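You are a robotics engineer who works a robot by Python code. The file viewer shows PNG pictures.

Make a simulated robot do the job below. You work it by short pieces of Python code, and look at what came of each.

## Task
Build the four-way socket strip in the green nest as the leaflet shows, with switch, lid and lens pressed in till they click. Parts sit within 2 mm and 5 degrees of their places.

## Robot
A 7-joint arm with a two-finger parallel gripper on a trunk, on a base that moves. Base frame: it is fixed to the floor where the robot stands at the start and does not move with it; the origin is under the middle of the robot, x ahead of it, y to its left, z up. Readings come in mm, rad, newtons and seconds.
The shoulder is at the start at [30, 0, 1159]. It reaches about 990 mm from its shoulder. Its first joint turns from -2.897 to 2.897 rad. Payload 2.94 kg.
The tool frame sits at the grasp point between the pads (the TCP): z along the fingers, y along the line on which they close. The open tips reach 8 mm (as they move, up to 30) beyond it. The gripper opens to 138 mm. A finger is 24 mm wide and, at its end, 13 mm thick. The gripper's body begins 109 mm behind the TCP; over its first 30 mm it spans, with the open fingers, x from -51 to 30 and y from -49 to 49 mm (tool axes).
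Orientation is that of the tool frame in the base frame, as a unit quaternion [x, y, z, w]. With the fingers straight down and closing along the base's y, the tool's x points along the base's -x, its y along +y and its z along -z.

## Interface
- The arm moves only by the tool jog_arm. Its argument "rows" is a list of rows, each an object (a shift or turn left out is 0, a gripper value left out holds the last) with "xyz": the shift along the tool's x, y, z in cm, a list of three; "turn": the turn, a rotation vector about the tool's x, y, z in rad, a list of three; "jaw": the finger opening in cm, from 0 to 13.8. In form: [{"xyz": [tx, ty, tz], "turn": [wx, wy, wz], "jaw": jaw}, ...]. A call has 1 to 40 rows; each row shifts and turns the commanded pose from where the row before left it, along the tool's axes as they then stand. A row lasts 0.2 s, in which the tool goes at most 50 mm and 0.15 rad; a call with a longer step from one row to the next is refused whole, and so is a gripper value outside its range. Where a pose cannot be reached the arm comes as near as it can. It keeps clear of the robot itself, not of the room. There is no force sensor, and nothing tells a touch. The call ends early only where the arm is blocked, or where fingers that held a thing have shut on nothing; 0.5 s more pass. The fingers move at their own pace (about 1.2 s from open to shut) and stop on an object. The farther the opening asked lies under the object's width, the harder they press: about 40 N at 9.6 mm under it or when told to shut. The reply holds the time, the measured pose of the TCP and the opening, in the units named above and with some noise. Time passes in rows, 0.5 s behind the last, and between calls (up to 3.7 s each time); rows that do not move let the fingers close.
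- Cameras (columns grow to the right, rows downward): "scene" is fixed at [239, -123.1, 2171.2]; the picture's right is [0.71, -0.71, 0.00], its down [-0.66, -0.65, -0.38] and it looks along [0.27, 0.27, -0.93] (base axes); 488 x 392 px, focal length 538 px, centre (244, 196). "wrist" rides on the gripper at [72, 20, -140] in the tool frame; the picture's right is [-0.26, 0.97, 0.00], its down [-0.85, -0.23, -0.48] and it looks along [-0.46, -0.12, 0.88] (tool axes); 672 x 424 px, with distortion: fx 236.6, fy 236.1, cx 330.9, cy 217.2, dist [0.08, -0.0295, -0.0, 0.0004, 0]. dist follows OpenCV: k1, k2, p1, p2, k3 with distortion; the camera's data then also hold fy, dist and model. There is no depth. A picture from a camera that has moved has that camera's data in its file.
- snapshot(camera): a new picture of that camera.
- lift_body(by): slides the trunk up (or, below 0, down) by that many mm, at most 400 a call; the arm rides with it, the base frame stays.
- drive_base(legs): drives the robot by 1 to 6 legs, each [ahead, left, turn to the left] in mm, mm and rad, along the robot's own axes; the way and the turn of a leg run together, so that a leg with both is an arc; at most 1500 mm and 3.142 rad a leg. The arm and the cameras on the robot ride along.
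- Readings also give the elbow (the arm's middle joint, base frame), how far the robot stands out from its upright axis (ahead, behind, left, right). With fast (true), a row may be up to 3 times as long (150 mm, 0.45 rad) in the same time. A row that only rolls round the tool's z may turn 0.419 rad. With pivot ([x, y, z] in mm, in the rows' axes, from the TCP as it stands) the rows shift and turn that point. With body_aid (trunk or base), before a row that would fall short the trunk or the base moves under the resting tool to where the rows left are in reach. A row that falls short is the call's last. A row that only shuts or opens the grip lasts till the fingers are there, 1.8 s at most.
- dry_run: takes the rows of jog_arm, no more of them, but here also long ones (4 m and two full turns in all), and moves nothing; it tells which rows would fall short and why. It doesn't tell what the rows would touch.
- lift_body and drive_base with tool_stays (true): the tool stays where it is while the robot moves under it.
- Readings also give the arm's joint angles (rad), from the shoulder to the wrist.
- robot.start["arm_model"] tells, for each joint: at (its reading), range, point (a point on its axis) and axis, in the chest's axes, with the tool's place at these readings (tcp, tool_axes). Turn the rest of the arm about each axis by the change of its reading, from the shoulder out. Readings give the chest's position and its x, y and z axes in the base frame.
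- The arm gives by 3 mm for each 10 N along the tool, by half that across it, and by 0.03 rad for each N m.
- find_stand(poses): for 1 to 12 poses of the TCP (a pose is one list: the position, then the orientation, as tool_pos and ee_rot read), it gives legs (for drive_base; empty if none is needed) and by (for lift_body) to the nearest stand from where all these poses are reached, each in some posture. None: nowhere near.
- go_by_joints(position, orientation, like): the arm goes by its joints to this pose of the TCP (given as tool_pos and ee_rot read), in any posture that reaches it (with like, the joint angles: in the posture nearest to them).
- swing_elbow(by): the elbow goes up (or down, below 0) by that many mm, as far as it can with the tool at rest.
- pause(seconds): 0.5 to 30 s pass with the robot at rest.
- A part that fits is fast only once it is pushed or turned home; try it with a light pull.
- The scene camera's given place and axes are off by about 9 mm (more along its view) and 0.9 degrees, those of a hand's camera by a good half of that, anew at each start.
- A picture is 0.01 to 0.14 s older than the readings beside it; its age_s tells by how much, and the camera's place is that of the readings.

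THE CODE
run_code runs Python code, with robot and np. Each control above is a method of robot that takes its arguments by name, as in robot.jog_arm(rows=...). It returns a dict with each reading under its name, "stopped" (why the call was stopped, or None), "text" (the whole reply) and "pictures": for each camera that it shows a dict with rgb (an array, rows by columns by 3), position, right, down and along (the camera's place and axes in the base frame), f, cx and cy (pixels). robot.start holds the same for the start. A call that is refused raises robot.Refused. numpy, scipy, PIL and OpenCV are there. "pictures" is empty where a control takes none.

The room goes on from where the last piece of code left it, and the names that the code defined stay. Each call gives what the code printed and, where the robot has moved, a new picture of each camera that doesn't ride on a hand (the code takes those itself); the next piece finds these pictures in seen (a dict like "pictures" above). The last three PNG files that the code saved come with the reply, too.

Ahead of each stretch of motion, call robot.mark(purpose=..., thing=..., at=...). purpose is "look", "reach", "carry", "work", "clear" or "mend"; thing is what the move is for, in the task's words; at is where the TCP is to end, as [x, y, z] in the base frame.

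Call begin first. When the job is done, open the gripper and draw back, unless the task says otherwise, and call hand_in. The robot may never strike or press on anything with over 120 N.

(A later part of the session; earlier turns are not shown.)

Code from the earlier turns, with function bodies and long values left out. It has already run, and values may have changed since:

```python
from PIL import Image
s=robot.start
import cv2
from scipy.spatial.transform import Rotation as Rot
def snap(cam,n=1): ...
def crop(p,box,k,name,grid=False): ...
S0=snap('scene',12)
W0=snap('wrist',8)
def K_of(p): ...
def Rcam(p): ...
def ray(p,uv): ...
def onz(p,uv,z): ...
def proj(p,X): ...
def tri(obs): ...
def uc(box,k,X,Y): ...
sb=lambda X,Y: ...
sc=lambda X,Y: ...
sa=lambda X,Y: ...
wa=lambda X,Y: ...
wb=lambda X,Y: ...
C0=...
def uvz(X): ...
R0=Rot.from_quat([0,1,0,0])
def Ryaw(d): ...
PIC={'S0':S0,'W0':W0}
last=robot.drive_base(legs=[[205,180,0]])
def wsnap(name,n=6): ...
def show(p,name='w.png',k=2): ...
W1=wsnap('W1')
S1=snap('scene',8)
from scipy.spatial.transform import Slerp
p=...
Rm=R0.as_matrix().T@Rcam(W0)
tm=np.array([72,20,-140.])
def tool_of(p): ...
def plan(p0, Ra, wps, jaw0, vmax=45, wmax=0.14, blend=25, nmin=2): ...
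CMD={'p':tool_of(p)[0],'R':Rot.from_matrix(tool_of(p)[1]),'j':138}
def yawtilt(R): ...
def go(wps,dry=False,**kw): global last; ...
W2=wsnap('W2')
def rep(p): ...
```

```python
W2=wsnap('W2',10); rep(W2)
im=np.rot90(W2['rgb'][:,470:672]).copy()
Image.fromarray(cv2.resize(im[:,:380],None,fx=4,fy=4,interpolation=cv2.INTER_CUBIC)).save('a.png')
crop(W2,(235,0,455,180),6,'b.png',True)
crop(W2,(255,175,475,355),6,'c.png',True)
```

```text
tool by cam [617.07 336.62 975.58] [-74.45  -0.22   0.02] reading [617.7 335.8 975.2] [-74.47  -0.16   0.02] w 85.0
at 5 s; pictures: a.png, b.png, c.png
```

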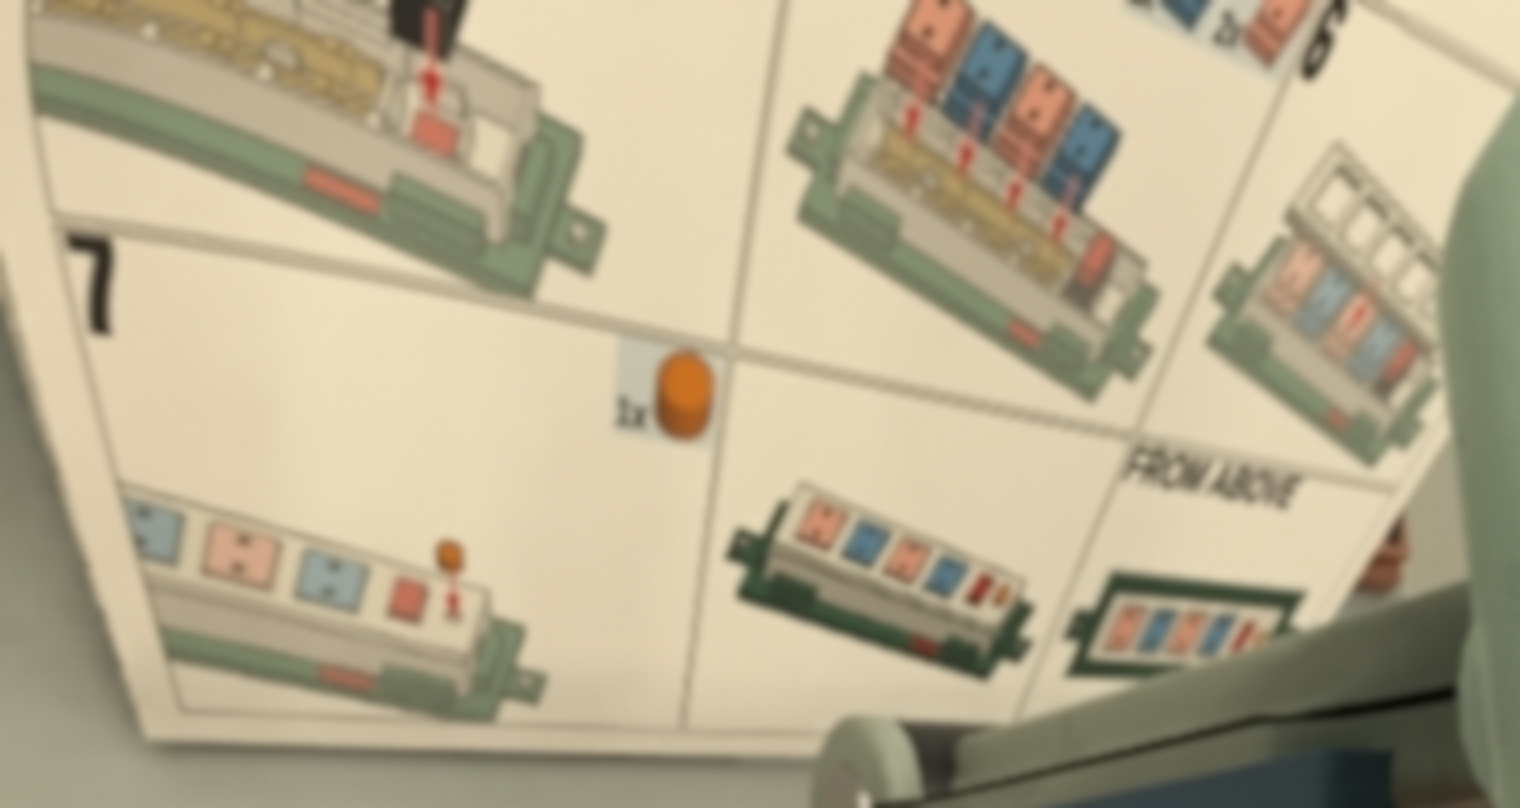

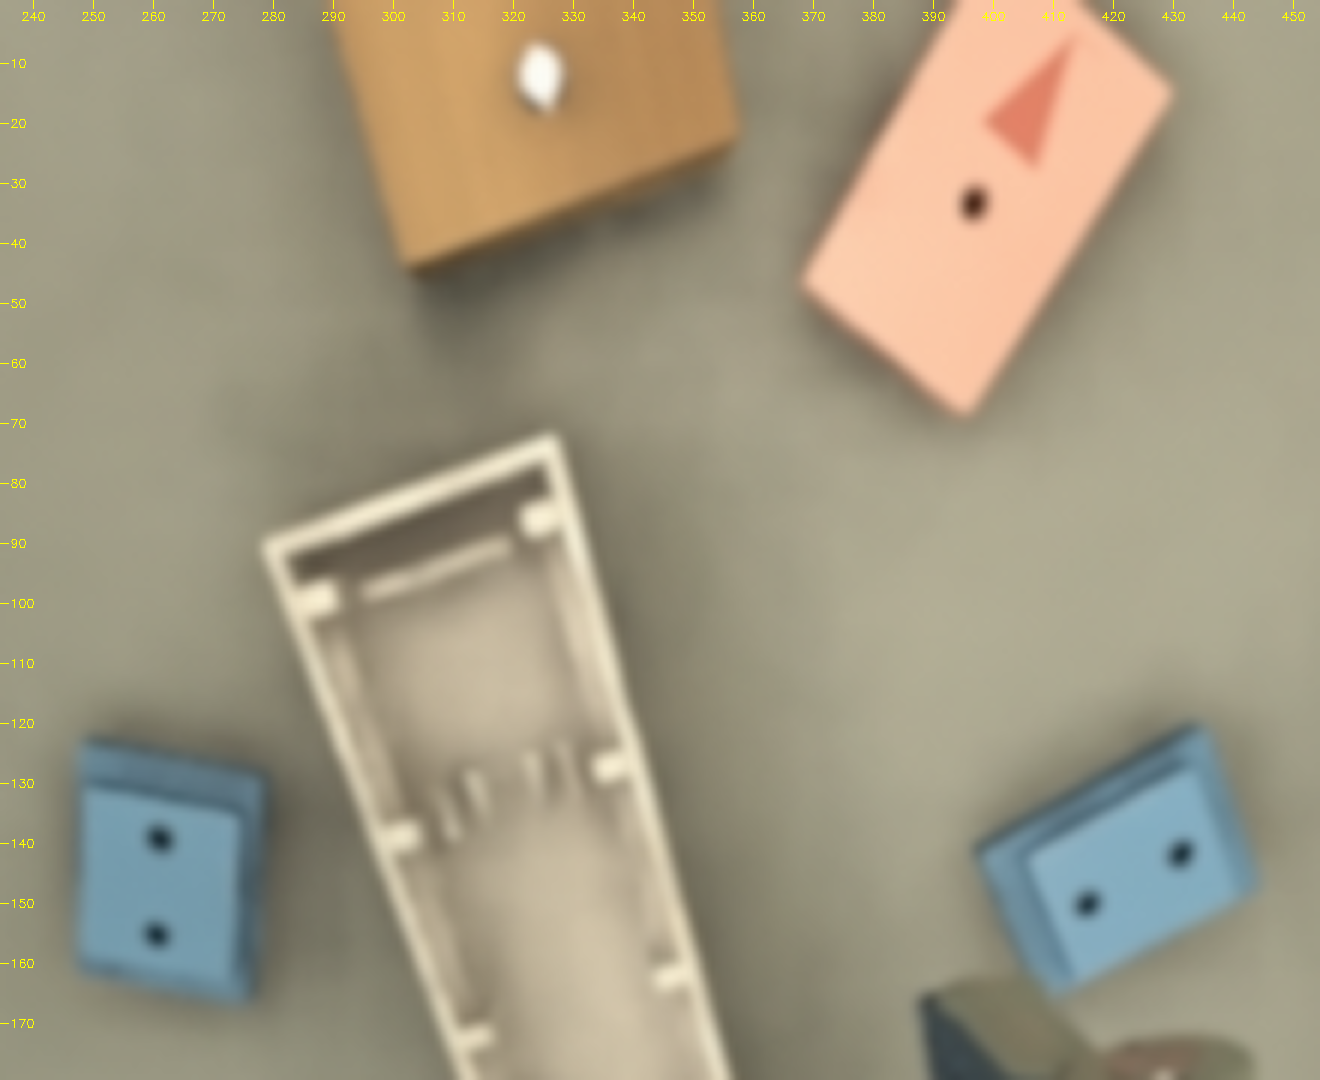

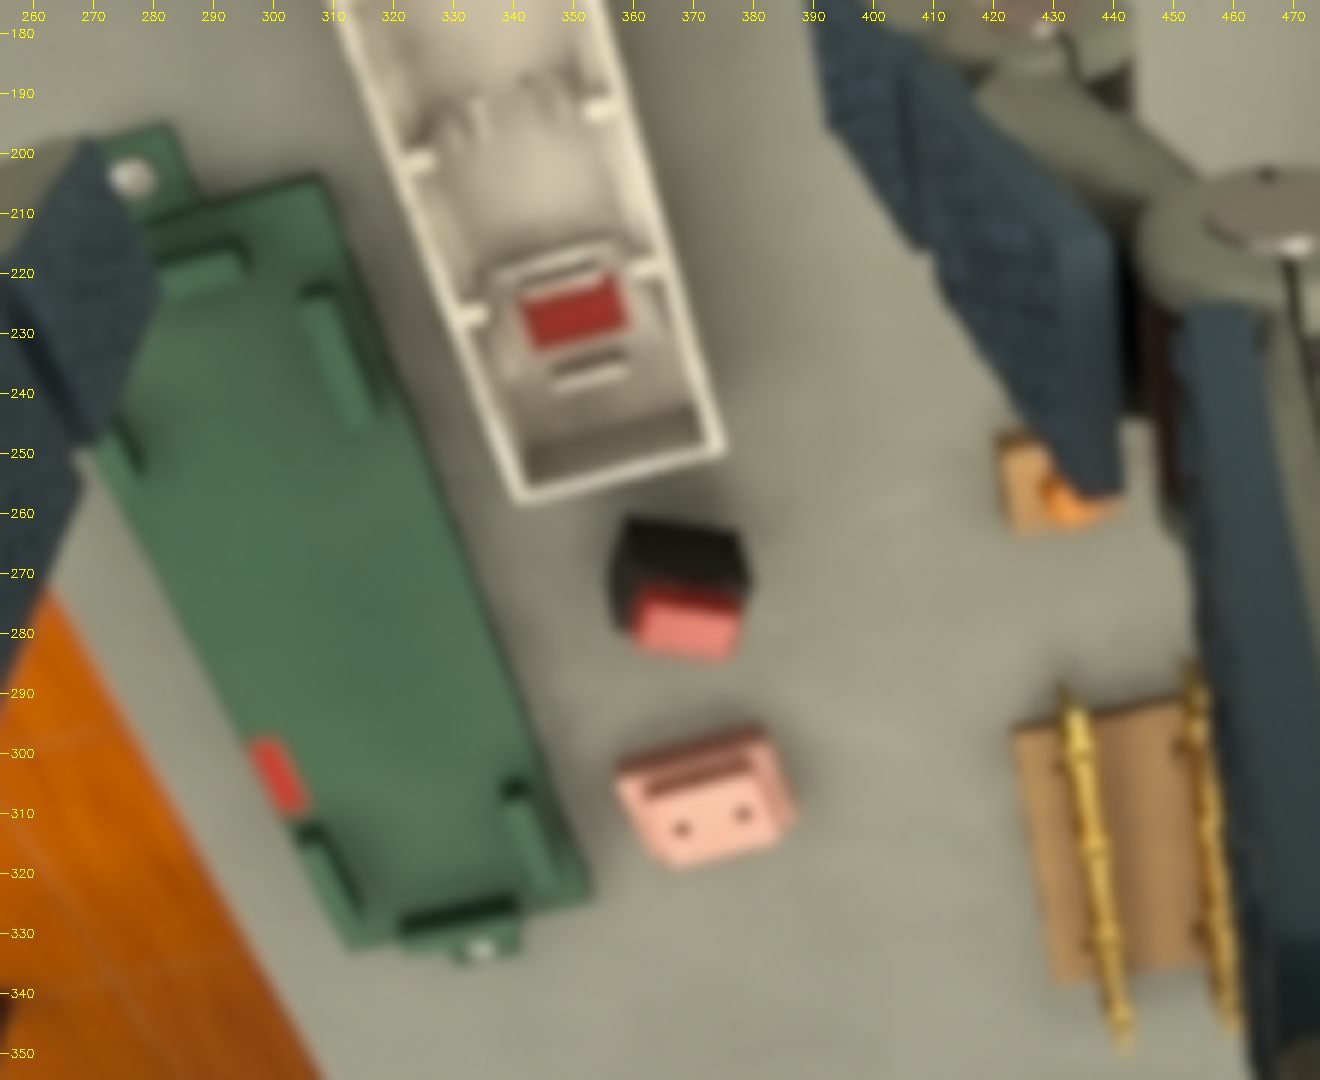

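```python
crop(W1,(80,130,330,300),5,'a.png',True)
crop(W1,(310,0,540,240),5,'b.png',True)
```

```text
at 5 s; pictures: a.png, b.png
```

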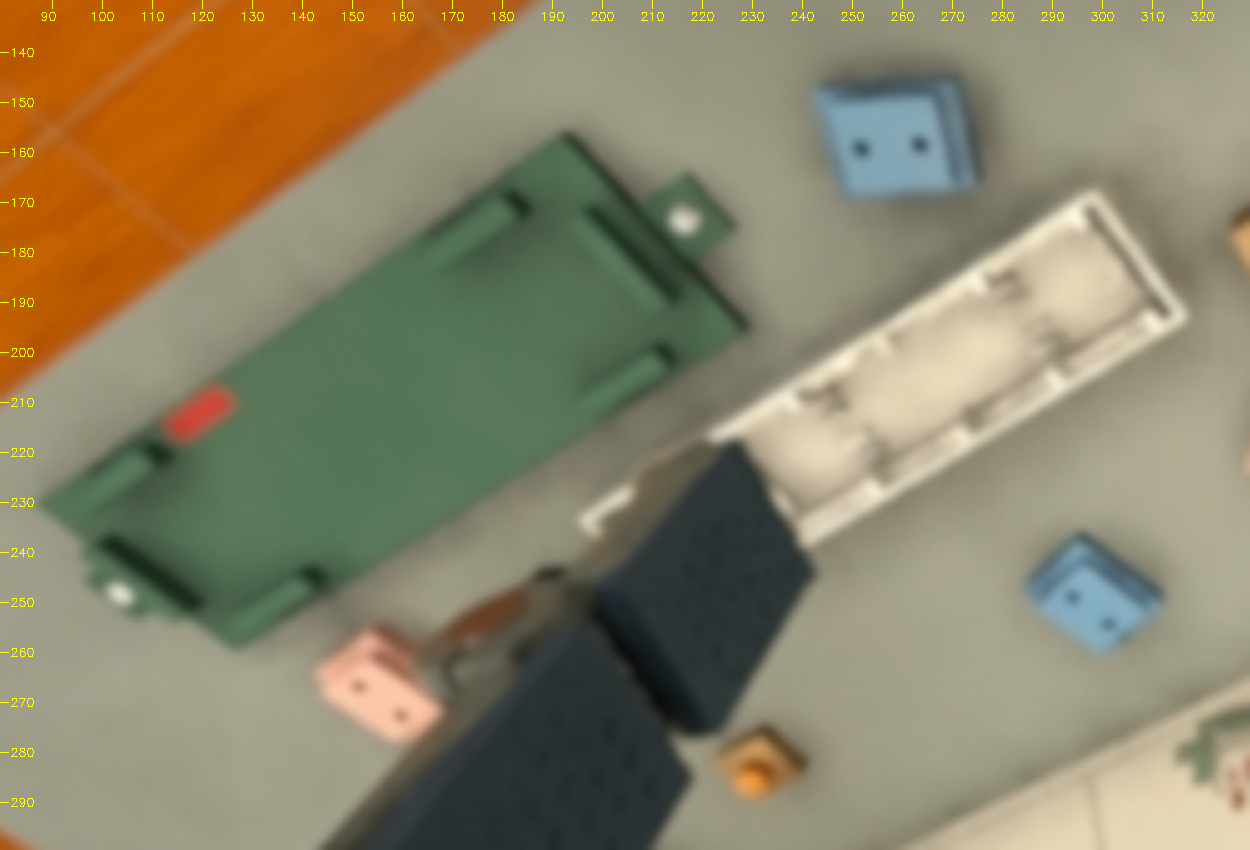

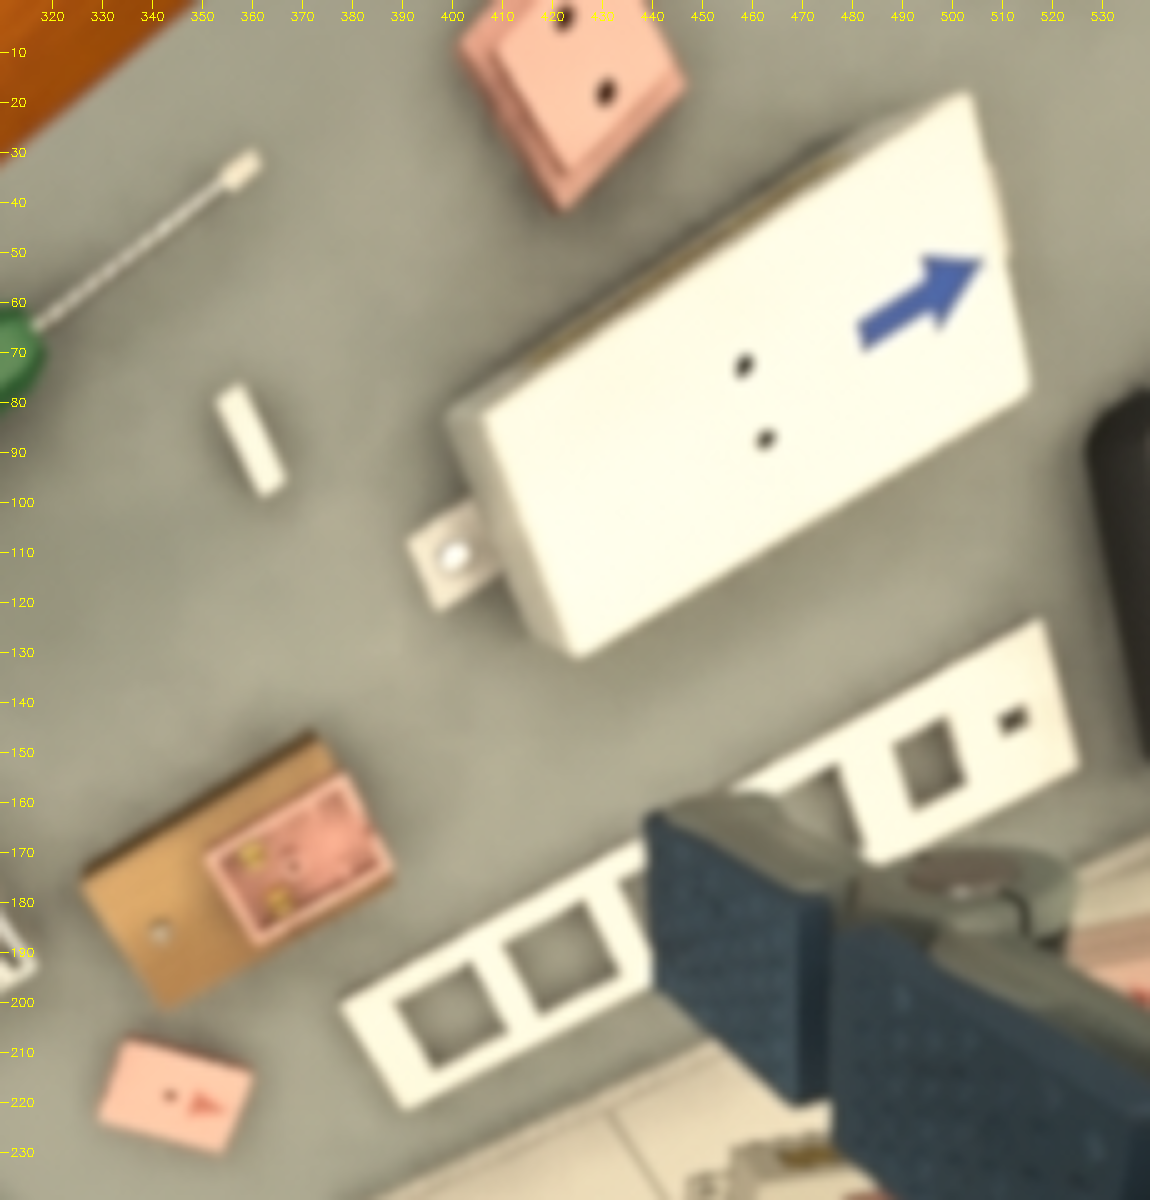

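```python
from scipy.optimize import least_squares
def blob(p,uv,r=3,sign=-1):
    g=p['f32'].mean(2);x,y=uv
    for it in range(2):
        xi,yi=int(round(x)),int(round(y))
        ys,xs=np.mgrid[max(yi-r,0):min(yi+r+1,g.shape[0]),max(xi-r,0):min(xi+r+1,g.shape[1])]
        m=(xs-x)**2+(ys-y)**2<=(r+.4)**2; xs,ys=xs[m],ys[m];v=g[ys,xs]
        f=lambda a:a[0]+a[1]*np.exp(-((xs-a[2])**2+(ys-a[3])**2)/(2*a[4]**2))-v
        a=least_squares(f,[v.max() if sign<0 else v.min(),sign*np.ptp(v),x,y,r/2.5]).x
        x,y=a[2],a[3]
    if np.hypot(x-uv[0],y-uv[1])>max(2,r*.8): print('blob jump',uv,x,y); return np.array(uv)
    return np.array([x,y])
OBS={}
DOTS={'b1a','b1b','b2a','b2b','p1a','p1b','p2a','p2b','t1','t2','cov','lidhole'}
def add(pic,name,uv,sig=None,r=None):
    uv=np.array(uv,float)
    if name in DOTS:
        uv=blob(PIC[pic],uv,r or (2 if pic[0]=='S' else 3)); sg=.15
    else: sg=.5
    OBS[(pic,name)]=(uv,sig or sg)
for k,(a,b) in C0.items():
    if k in('lens','sw','nFL','nFR'): continue
    add('S0',k,a);add('W0',k,b)
add('S0','cov',sc(1015,563));add('W0','cov',wb(244,1043),r=2);add('S0','lidhole',sc(440,230))
w1a=lambda X,Y:uc((80,130),5,X,Y); w1b=lambda X,Y:uc((310,0),5,X,Y)
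for k,v in {'screwL':(683,221),'screwR':(120,594),'red':(199,414),'hFL':(1095,190),'hBL':(1188,316),'hFR':(578,521),'b1a':(920,145),'b1b':(861,149),'b2a':(1108,624),'b2b':(1073,598),'p1a':(401,716),'p1b':(359,686)}.items(): add('W1',k,w1a(*v))
for k,v in {'p2a':(606,92),'p2b':(565,17),'t1':(766,439),'t2':(744,365),'cov':(170,1096),'lidhole':(1013,720),'lidBR':(406,1110),'lidFR':(339,1005)}.items(): add('W1',k,w1b(*v),r=4 if k!='cov' else 3)
w2b=lambda X,Y:uc((235,0),6,X,Y); w2c=lambda X,Y:uc((255,175),6,X,Y)
for k,v in {'cov':(974,202),'hFL':(261,542),'hBL':(556,433),'b1a':(159,838),'b1b':(157,935),'b2a':(1181,854),'b2b':(1087,904)}.items(): add('W2',k,w2b(*v),r=4)
for k,v in {'screwL':(132,177),'screwR':(481,949),'red':(279,776),'hFR':(519,504),'hBR':(728,453),'p1a':(743,814),'p1b':(682,829)}.items(): add('W2',k,w2c(*v))
CAL={'m':np.zeros(6),'s':np.zeros(6),'k':np.zeros(4),'d':{}}
def pose0(p):
    t,R=tool_of(p); return t,R
def cam(p,name=None,C=None):
    C=C or CAL
    if isinstance(p,str): name=p;p=PIC[p]
    q=dict(p)
    if 'dist' in p:
        t,R=pose0(p)
        d=C['d'].get(name)
        if d is not None: t=t+d[:3];R=Rot.from_rotvec(d[3:]).as_matrix()@R
        q['T']=(t,R)
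        q['position']=t+R@(tm+C['m'][:3]);M=R@Rm@Rot.from_rotvec(C['m'][3:]).as_matrix()
        q['f']=p['f']*(1+C['k'][0]);q['fy']=p['fy']*(1+C['k'][0]);q['cx']=p['cx']+C['k'][1];q['cy']=p['cy']+C['k'][2]
    else:
        q['position']=p['position']+C['s'][:3];M=Rcam(p)@Rot.from_rotvec(C['s'][3:]).as_matrix();q['f']=p['f']*(1+C['k'][3])
    q['right'],q['down'],q['along']=M.T
    return q
PTS={}
EXTRA=[]
def BA(ksig=(.004,1,1,.004),dsig=(.45,.0015),verbose=True):
    names=sorted({n for (_,n) in OBS if sum(1 for (a,b) in OBS if b==n)>1});pics=sorted({a for (a,b) in OBS if a[0]=='W'})
    X0=[PTS[n] if n in PTS else tri([(cam(a),OBS[(a,b)][0]) for (a,b) in OBS if b==n])[0] for n in names]
    x0=np.r_[CAL['m'],CAL['s'],CAL['k'],np.concatenate([CAL['d'].get(a,np.zeros(6)) for a in pics]),np.ravel(X0)]
    by={a:[(names.index(b),)+OBS[(a2,b)] for (a2,b) in OBS if a2==a and b in names] for a in {a for a,b in OBS}}
    def unpack(x): return {'m':x[:6],'s':x[6:12],'k':x[12:16],'d':{a:x[16+6*i:22+6*i] for i,a in enumerate(pics)}},x[16+6*len(pics):].reshape(-1,3)
    def res(x,det=False):
        C,X=unpack(x);r=[C['m'][:3]/3,C['m'][3:]/.006,C['s'][:3]/8,C['s'][3:]/.012,C['k']/np.array(ksig)];D={}
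        for a in pics: r+=[C['d'][a]/(np.array([2,2,.7,.002,.002,.004]) if a=='W0' else np.repeat(dsig,3))]
        for a,l in by.items():
            if not l: continue
            e=proj(cam(a,C=C),X[[i for i,_,_ in l]])-np.array([u for _,u,_ in l]);sg=np.array([g for _,_,g in l])
            r.append((e/sg[:,None]).ravel());D[a]={names[i]:ee.round(1) for (i,_,g),ee in zip(l,e) if np.abs(ee).max()>2.5*g}
        P=dict(zip(names,X))
        for f in EXTRA: r.append(np.atleast_1d(f(P,C)))
        return D if det else np.concatenate(r)
    o=least_squares(res,x0,loss='soft_l1',f_scale=2,x_scale='jac');C,X=unpack(o.x);CAL.update(C);PTS.update(zip(names,X))
    sd=np.sqrt(np.diag(np.linalg.inv(o.jac.T@o.jac)))
    print('chi2',2*o.cost,'dof',len(o.fun)-len(o.x));print('mount',C['m'][:3],np.degrees(C['m'][3:]),'sd',sd[:3],np.degrees(sd[3:6]));print('scene',C['s'][:3],np.degrees(C['s'][3:]),'k',C['k']*[100,1,1,100],sd[12:16]*[100,1,1,100])
    if verbose:
        for a in pics: print(a,C['d'][a][:3],np.degrees(C['d'][a][3:]),'reading-cam',PIC[a]['tcp']-pose0(PIC[a])[0])
        for n,x,s_ in zip(names,X,sd[16+6*len(pics):].reshape(-1,3)): print(n,x,s_)
    print({k:v for k,v in res(o.x,True).items() if v})
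def same_z(P,C):
    z=np.array([P[n][2] for n in ['b1a','b1b','b2a','b2b','p1a','p1b','p2a','p2b']]);h=np.array([P[n][2] for n in ['hFL','hBL','hFR','hBR']])
    return np.r_[(z-z.mean())/.15,(h-h.mean())/.3,(P['screwL'][2]-P['screwR'][2])/.3]
EXTRA.append(same_z)
BA()
```

```text
blob jump [399.33 301.67] 2129.732358249653 3228.427867318258
blob jump [280.5 319.5] 284.1306981965924 326.18976524451256
blob jump [275.17 315.17] 1155.2894138854695 1605.0267822767921
chi2 37.57685789855178 dof 101
mount [-4.19 -2.86 -0.34] [-0.46  0.13  0.13] sd [1.21 1.07 2.91] [0.13 0.14 0.23]
scene [ 1.35 -0.06 -2.37] [-0.1  -0.27 -0.43] k [-0.02 -0.52 -0.64  0.09] [0.33 0.44 0.57 0.35]
W0 [-0.12 -0.1   0.11] [ 0.03  0.04 -0.11] reading-cam [-0.5  0.5  0.3]
W1 [0.08 0.03 0.14] [-0.01 -0.05  0.07] reading-cam [1.65 0.22 1.17]
W2 [-0.08 -0.03 -0.18] [ 0.   -0.   -0.05] reading-cam [ 0.63 -0.82 -0.38]
b1a [535.91 349.37 824.31] [0.67 0.7  3.6 ]
b1b [532.55 330.78 824.36] [0.66 0.69 3.6 ]
b2a [736.65 346.75 824.34] [1.38 1.28 3.6 ]
b2b [720.22 337.19 824.28] [1.31 1.22 3.6 ]
cardBR [896.99  44.21 811.04] [3.27 2.56 4.15]
cov [682.   447.95 817.94] [1.26 1.26 3.69]
hBL [613.48 416.46 830.48] [1.02 1.04 3.64]
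hBR [685.8  192.41 830.57] [1.47 1.44 3.64]
hFL [562.34 400.12 830.48] [0.86 0.9  3.63]
hFR [634.29 176.09 830.51] [1.29 1.32 3.63]
lidBR [712.92 533.23 814.3 ] [2.26 1.85 4.23]
lidFR [663.2  516.76 812.05] [1.97 1.68 4.27]
lidhole [621.54 737.4  809.47] [2.86 4.34 6.84]
p1a [704.28  55.51 824.3 ] [1.77 1.77 3.6 ]
p1b [686.37  48.72 824.31] [1.73 1.75 3.6 ]
p2a [429.99 616.32 824.32] [1.47 1.51 3.6 ]
p2b [413.3  607.3  824.29] [1.45 1.49 3.6 ]
red [565.88  61.49 815.54] [1.5  1.71 3.75]
screwL [541.72 259.3  813.32] [0.89 0.92 3.71]
screwR [627.35 -21.25 813.34] [1.93 2.12 3.7 ]
t1 [513.36 643.76 849.29] [1.54 1.66 3.58]
t2 [495.29 638.27 849.27] [1.51 1.62 3.58]
{}
at 5 s; pictures: none, as the robot has not moved
```

```python
def tile(items,k,name,cols=2,gamma=1):
    ts=[]
    for p,box in items:
        x0,y0,x1,y1=box
        c=cv2.resize((255*(p['f32'][y0:y1,x0:x1]/255)**gamma).astype(np.uint8),None,fx=k,fy=k,interpolation=cv2.INTER_CUBIC);ts.append(c)
    rows=[np.hstack(ts[i:i+cols]) for i in range(0,len(ts),cols)]
    Image.fromarray(np.vstack(rows)).save(name)
tile([(W0,(185,210,255,285)),(W0,(425,150,495,225))],10,'a.png',gamma=.7)
tile([(W2,(235,185,305,260)),(W2,(375,150,445,225))],10,'b.png',gamma=.7)
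```

```text
at 5 s; pictures: a.png, b.png
```

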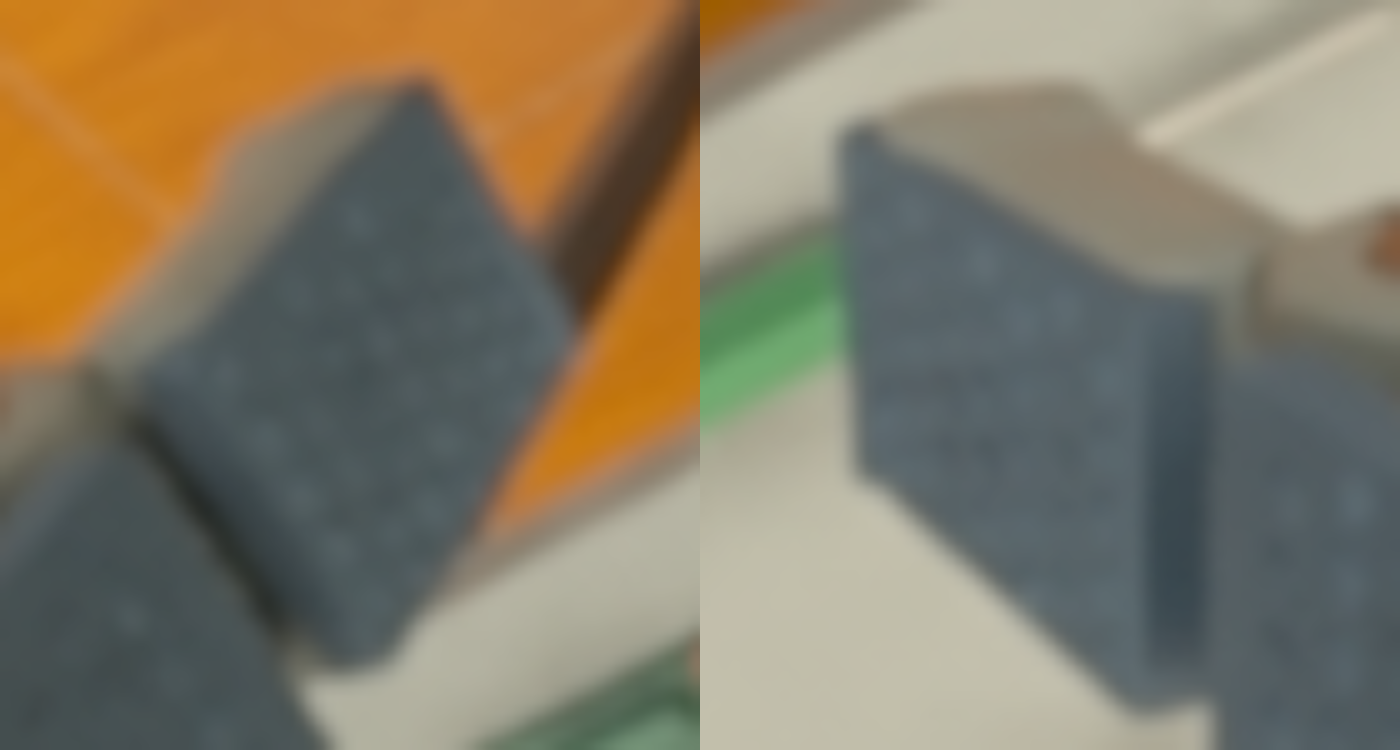

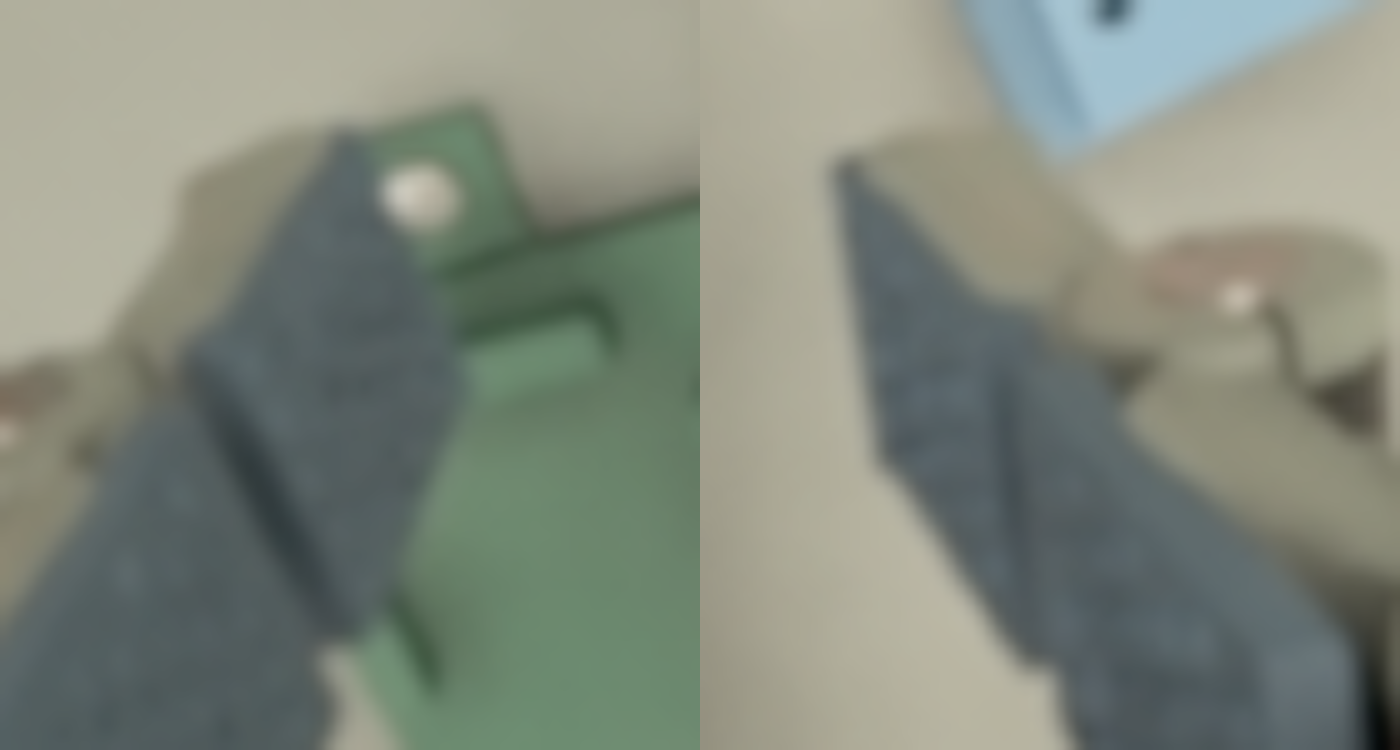

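```python
def toolcam(C=None):
    C=C or CAL
    q={k:W0[k] for k in('f','fy','cx','cy','dist')}
    q['f']*=1+C['k'][0];q['fy']*=1+C['k'][0];q['cx']+=C['k'][1];q['cy']+=C['k'][2]
    q['position']=tm+C['m'][:3];q['right'],q['down'],q['along']=(Rm@Rot.from_rotvec(C['m'][3:]).as_matrix()).T;return q
FING={138.1:{(1,-1):uc((185,210),10,428,72),(-1,-1):uc((185,210),10,580,342),(1,1):uc((425,150),10,838-700,128),(-1,1):uc((425,150),10,856-700,468)},
85.0:{(1,-1):uc((235,185),10,353,122),(-1,-1):uc((235,185),10,476,382),(1,1):uc((375,150),10,832-700,160),(-1,1):uc((375,150),10,876-700,455)}}
tc=toolcam()
for w,d in FING.items():
    for (sx,sy),uv in d.items():
        v=ray(tc,uv)[0];o=tc['position'];print(w,sx,sy,o+v*(sy*w/2-o[1])/v[1])
```

```text
138.1 1 -1 [ 10.98 -69.05  -0.22]
138.1 -1 -1 [-11.97 -69.05  -0.11]
138.1 1 1 [11.01 69.05  1.25]
138.1 -1 1 [-11.86  69.05   0.95]
85.0 1 -1 [ 11.62 -42.5   15.64]
85.0 -1 -1 [-11.92 -42.5   17.49]
85.0 1 1 [11.58 42.5  17.12]
85.0 -1 1 [-11.17  42.5   17.73]
at 5 s; pictures: none, as the robot has not moved
```

```python
def tips(C,w,d):
    tc=toolcam(C);o=tc['position'];out={}
    for (sx,sy),uv in d.items():
        v=ray(tc,uv)[0];out[(sx,sy)]=o+v*(sy*w/2-o[1])/v[1]
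    return out
def fing_res(P,C):
    r=[]
    for w,d in FING.items():
        T=tips(C,w,d);A=np.array(list(T.values()))
        r+=[A[:,0].mean()/.35,(T[(1,1)][2]+T[(-1,1)][2]-T[(1,-1)][2]-T[(-1,-1)][2])/2/1.2,(T[(1,1)][0]+T[(-1,1)][0]-T[(1,-1)][0]-T[(-1,-1)][0])/2/.3]
        if w>130:r.append((A[:,2].mean()-7.5)/.1)
    return np.array(r)
EXTRA.append(fing_res);BA()
print([tips(CAL,w,d) for w,d in FING.items()])
def axes(yaw):
    t=np.radians(yaw);return np.array([np.sin(t),-np.cos(t),0]),np.array([np.cos(t),np.sin(t),0])
def ortho(c,org,yaw,ur,vr,k=6,grid=10,gamma=1,plane=None):
    # top view at height org[2]; right = u, up = v
    u,v=axes(yaw) if plane is None else plane
    us=np.arange(ur[0]*k,ur[1]*k)/k;vs=np.arange(vr[1]*k,vr[0]*k,-1)/k
    X=np.array(org,float)+us[None,:,None]*u+vs[:,None,None]*v
    cc=(X-c['position'])@Rcam(c);x=cc[...,0]/cc[...,2];y=cc[...,1]/cc[...,2];K,d=K_of(c);r2=x*x+y*y;g=1+d[0]*r2+d[1]*r2*r2
    mx=K[0,0]*(x*g+2*d[2]*x*y+d[3]*(r2+2*x*x))+K[0,2];my=K[1,1]*(y*g+d[2]*(r2+2*y*y)+2*d[3]*x*y)+K[1,2]
    mx[(r2>3.3)|(cc[...,2]<1)]=-99
    im=cv2.remap(c['f32'],mx.astype(np.float32),my.astype(np.float32),cv2.INTER_CUBIC)
    im=(255*(np.clip(im,0,255)/255)**gamma).astype(np.uint8)
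    if grid:
        for a in range(int(np.ceil(ur[0]/grid))*grid,int(ur[1]),grid):
            Xp=int(round((a-ur[0])*k));cv2.putText(im,str(a),(Xp-10,12),0,.38,(255,255,0),1)
            for b in range(int(np.ceil(vr[0]/grid))*grid,int(vr[1]),grid):
                Y=int(round((vr[1]-b)*k));cv2.drawMarker(im,(Xp,Y),(0,255,255) if a and b else (255,0,255),0,5,1)
        for b in range(int(np.ceil(vr[0]/grid))*grid,int(vr[1]),grid):cv2.putText(im,str(b),(0,int((vr[1]-b)*k)+4),0,.38,(255,255,0),1)
    return im
def save(name,*ims,h=False): Image.fromarray((np.hstack if h else np.vstack)(ims)).save(name)
hc=np.mean([PTS[n] for n in['hFL','hBL','hFR','hBR']],0);d=PTS['hBR']+PTS['hFR']-PTS['hBL']-PTS['hFL'];hy=np.degrees(np.arctan2(d[0],-d[1]));print(hc,hy,np.linalg.norm(d)/2)
nc=(PTS['screwL']+PTS['screwR'])/2;d=PTS['screwR']-PTS['screwL'];ny=np.degrees(np.arctan2(d[0],-d[1]));print(nc,ny)
save('a.png',*[ortho(cam(n),hc,hy,(-135,135),(-38,38),5) for n in['W0','W1','W2']])
save('b.png',*[ortho(cam(n),np.r_[nc[:2],PTS['red'][2]+5],ny,(-160,160),(-48,48),4) for n in['W0','W1','W2']])
```

```text
chi2 45.918883597372584 dof 108
mount [-3.9  -2.79  6.52] [-0.5   0.11  0.18] sd [0.48 0.41 0.45] [0.12 0.11 0.12]
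scene [ 0.6  -0.09 -7.06] [-0.12 -0.25 -0.38] k [ 0.1  -0.54 -0.53  0.22] [0.32 0.4  0.57 0.36]
W0 [-0.35  0.11  0.15] [ 0.02  0.04 -0.1 ] reading-cam [-0.5  0.5  0.3]
W1 [0.1  0.12 0.19] [-0.01 -0.05  0.08] reading-cam [1.65 0.22 1.17]
W2 [-0.08 -0.12 -0.23] [ 0.01  0.   -0.05] reading-cam [ 0.63 -0.82 -0.38]
b1a [535.87 349.39 816.92] [0.5  0.49 1.26]
b1b [532.49 330.79 816.97] [0.51 0.52 1.26]
b2a [736.71 346.58 816.95] [0.86 0.69 1.27]
b2b [720.26 337.03 816.9 ] [0.8  0.68 1.27]
cardBR [896.87  43.75 803.64] [2.55 1.98 2.42]
cov [682.12 447.88 810.55] [0.75 0.59 1.42]
hBL [613.53 416.44 823.1 ] [0.69 0.58 1.38]
hBR [685.69 192.22 823.19] [1.01 1.19 1.38]
hFL [562.35 400.14 823.09] [0.63 0.57 1.37]
hFR [634.14 175.94 823.13] [0.88 1.14 1.38]
lidBR [713.11 533.13 806.94] [1.91 1.25 2.52]
lidFR [663.36 516.71 804.68] [1.66 1.18 2.58]
lidhole [621.74 737.18 802.52] [2.31 3.79 5.76]
p1a [704.07  55.23 816.91] [1.03 1.43 1.27]
p1b [686.14  48.45 816.92] [1.01 1.44 1.27]
p2a [430.15 616.53 816.93] [0.88 0.93 1.27]
p2b [413.44 607.52 816.91] [0.89 0.92 1.27]
red [565.61  61.35 808.13] [1.03 1.56 1.64]
screwL [541.61 259.27 805.91] [0.74 0.85 1.52]
screwR [627.03 -21.5  805.93] [1.24 1.85 1.52]
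t1 [513.56 643.9  841.95] [0.86 1.02 1.34]
t2 [495.48 638.42 841.93] [0.85 1.   1.33]
{}
[{(1, -1): array([ 11.24, -69.05,   6.82]), (-1, -1): array([-11.7 , -69.05,   6.9 ]), (1, 1): array([11.14, 69.05,  8.25]), (-1, 1): array([-11.77,  69.05,   8.01])}, {(1, -1): array([ 11.83, -42.5 ,  22.71]), (-1, -1): array([-11.68, -42.5 ,  24.5 ]), (1, 1): array([11.73, 42.5 , 24.12]), (-1, 1): array([-11.08,  42.5 ,  24.87])}]
[623.93 296.18 823.13] 17.796790391048436 235.48097316547157
[584.32 118.88 805.92] 16.921439821650946
at 5 s; pictures: a.png, b.png
```

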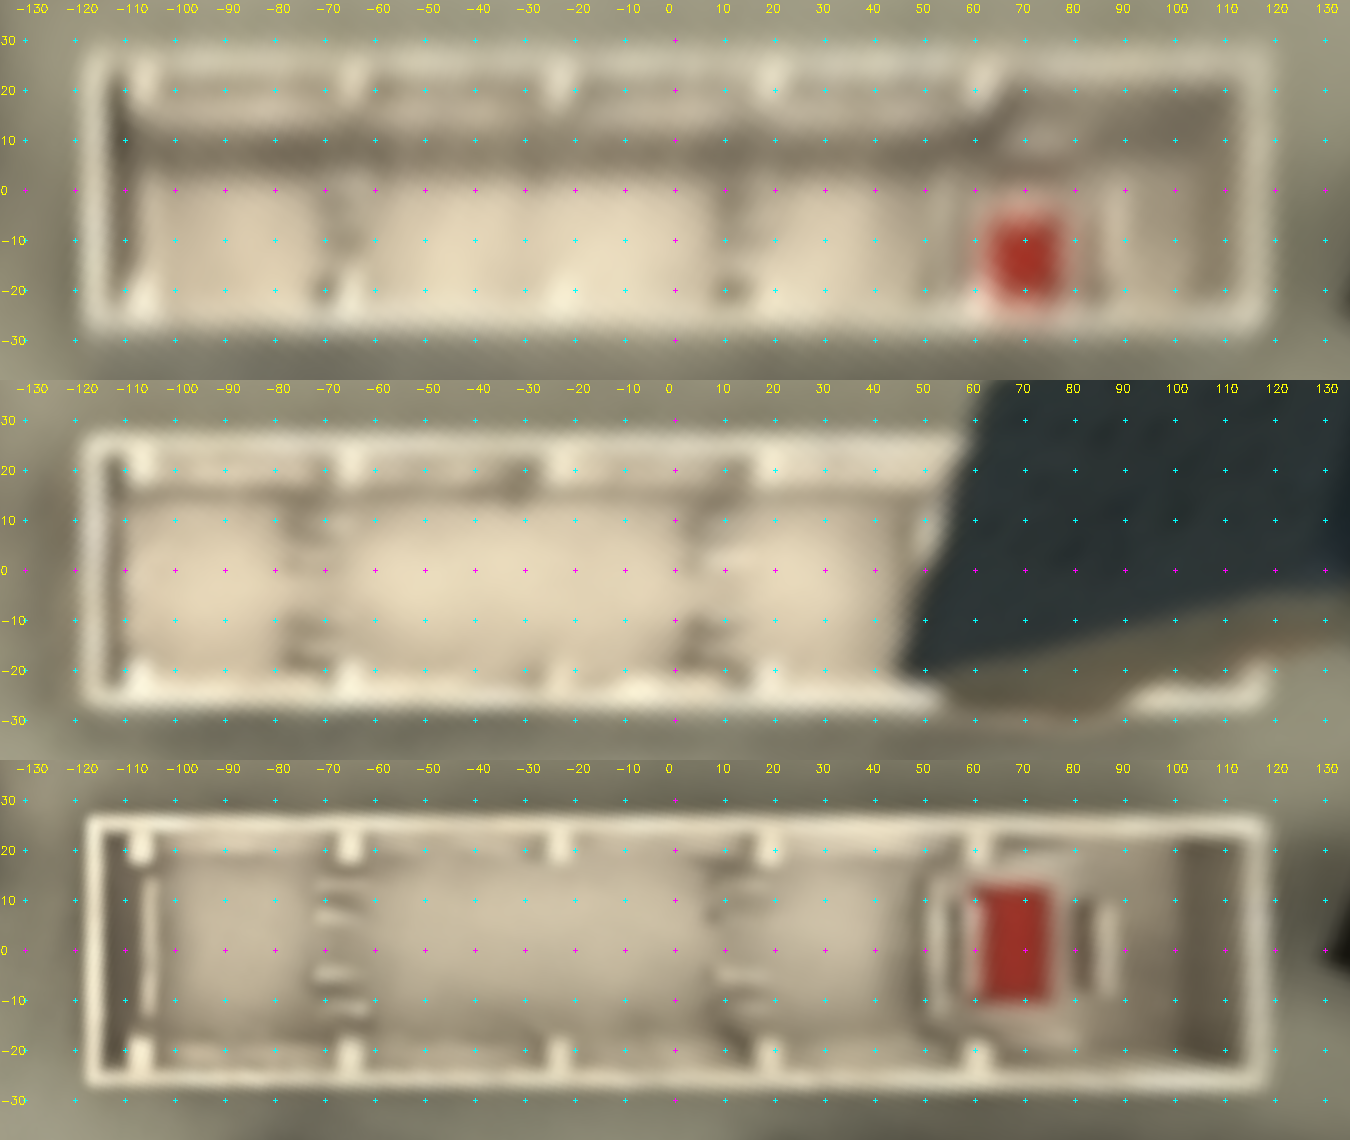

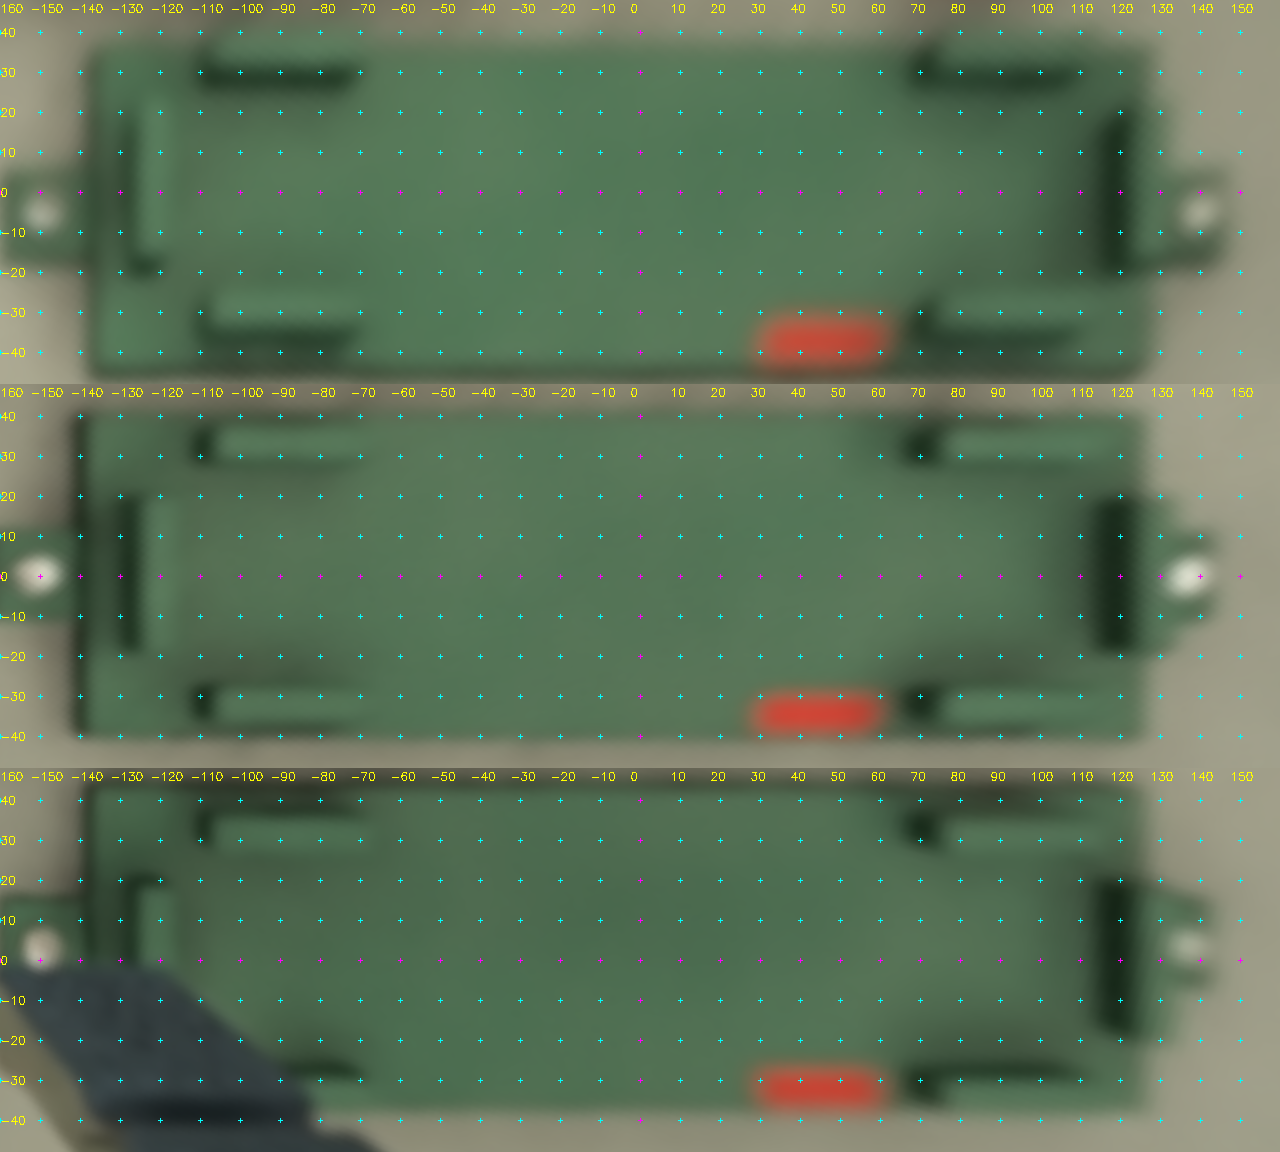

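```python
CMD['p']=CMD['p']+np.array([2.2,1.1,0.4])
robot.mark(purpose='reach',thing='housing of the socket strip',at=[624,296,837])
go([([hc[0],hc[1],862],Ryaw(hy-90),70)])
W3=wsnap('W3',10); rep(W3); show(W3)
save('a.png',ortho(cam('W3'),hc,hy,(-125,125),(-38,38),6),ortho(cam('W3'),hc-[0,0,14],hy,(-125,125),(-38,38),6))
```

```text
rows 4 t 6.1 cmd [623.93 296.18 862.  ] meas [624.6, 296.6, 862.7] err [0.67 0.42 0.7 ] rot err deg [-0.16 -0.03 -0.14] w 70.4 stopped None q [-0.579, 0.625, -0.339, 2.119, 0.438, 0.466, 1.171]
tool by cam [623.74 297.94 861.14] [-72.37   0.13  -0.12] reading [624.6 296.6 862.7] [-72.34  -0.02  -0.16] w 70.4
at 6 s; pictures: scene, w.png, a.png
```

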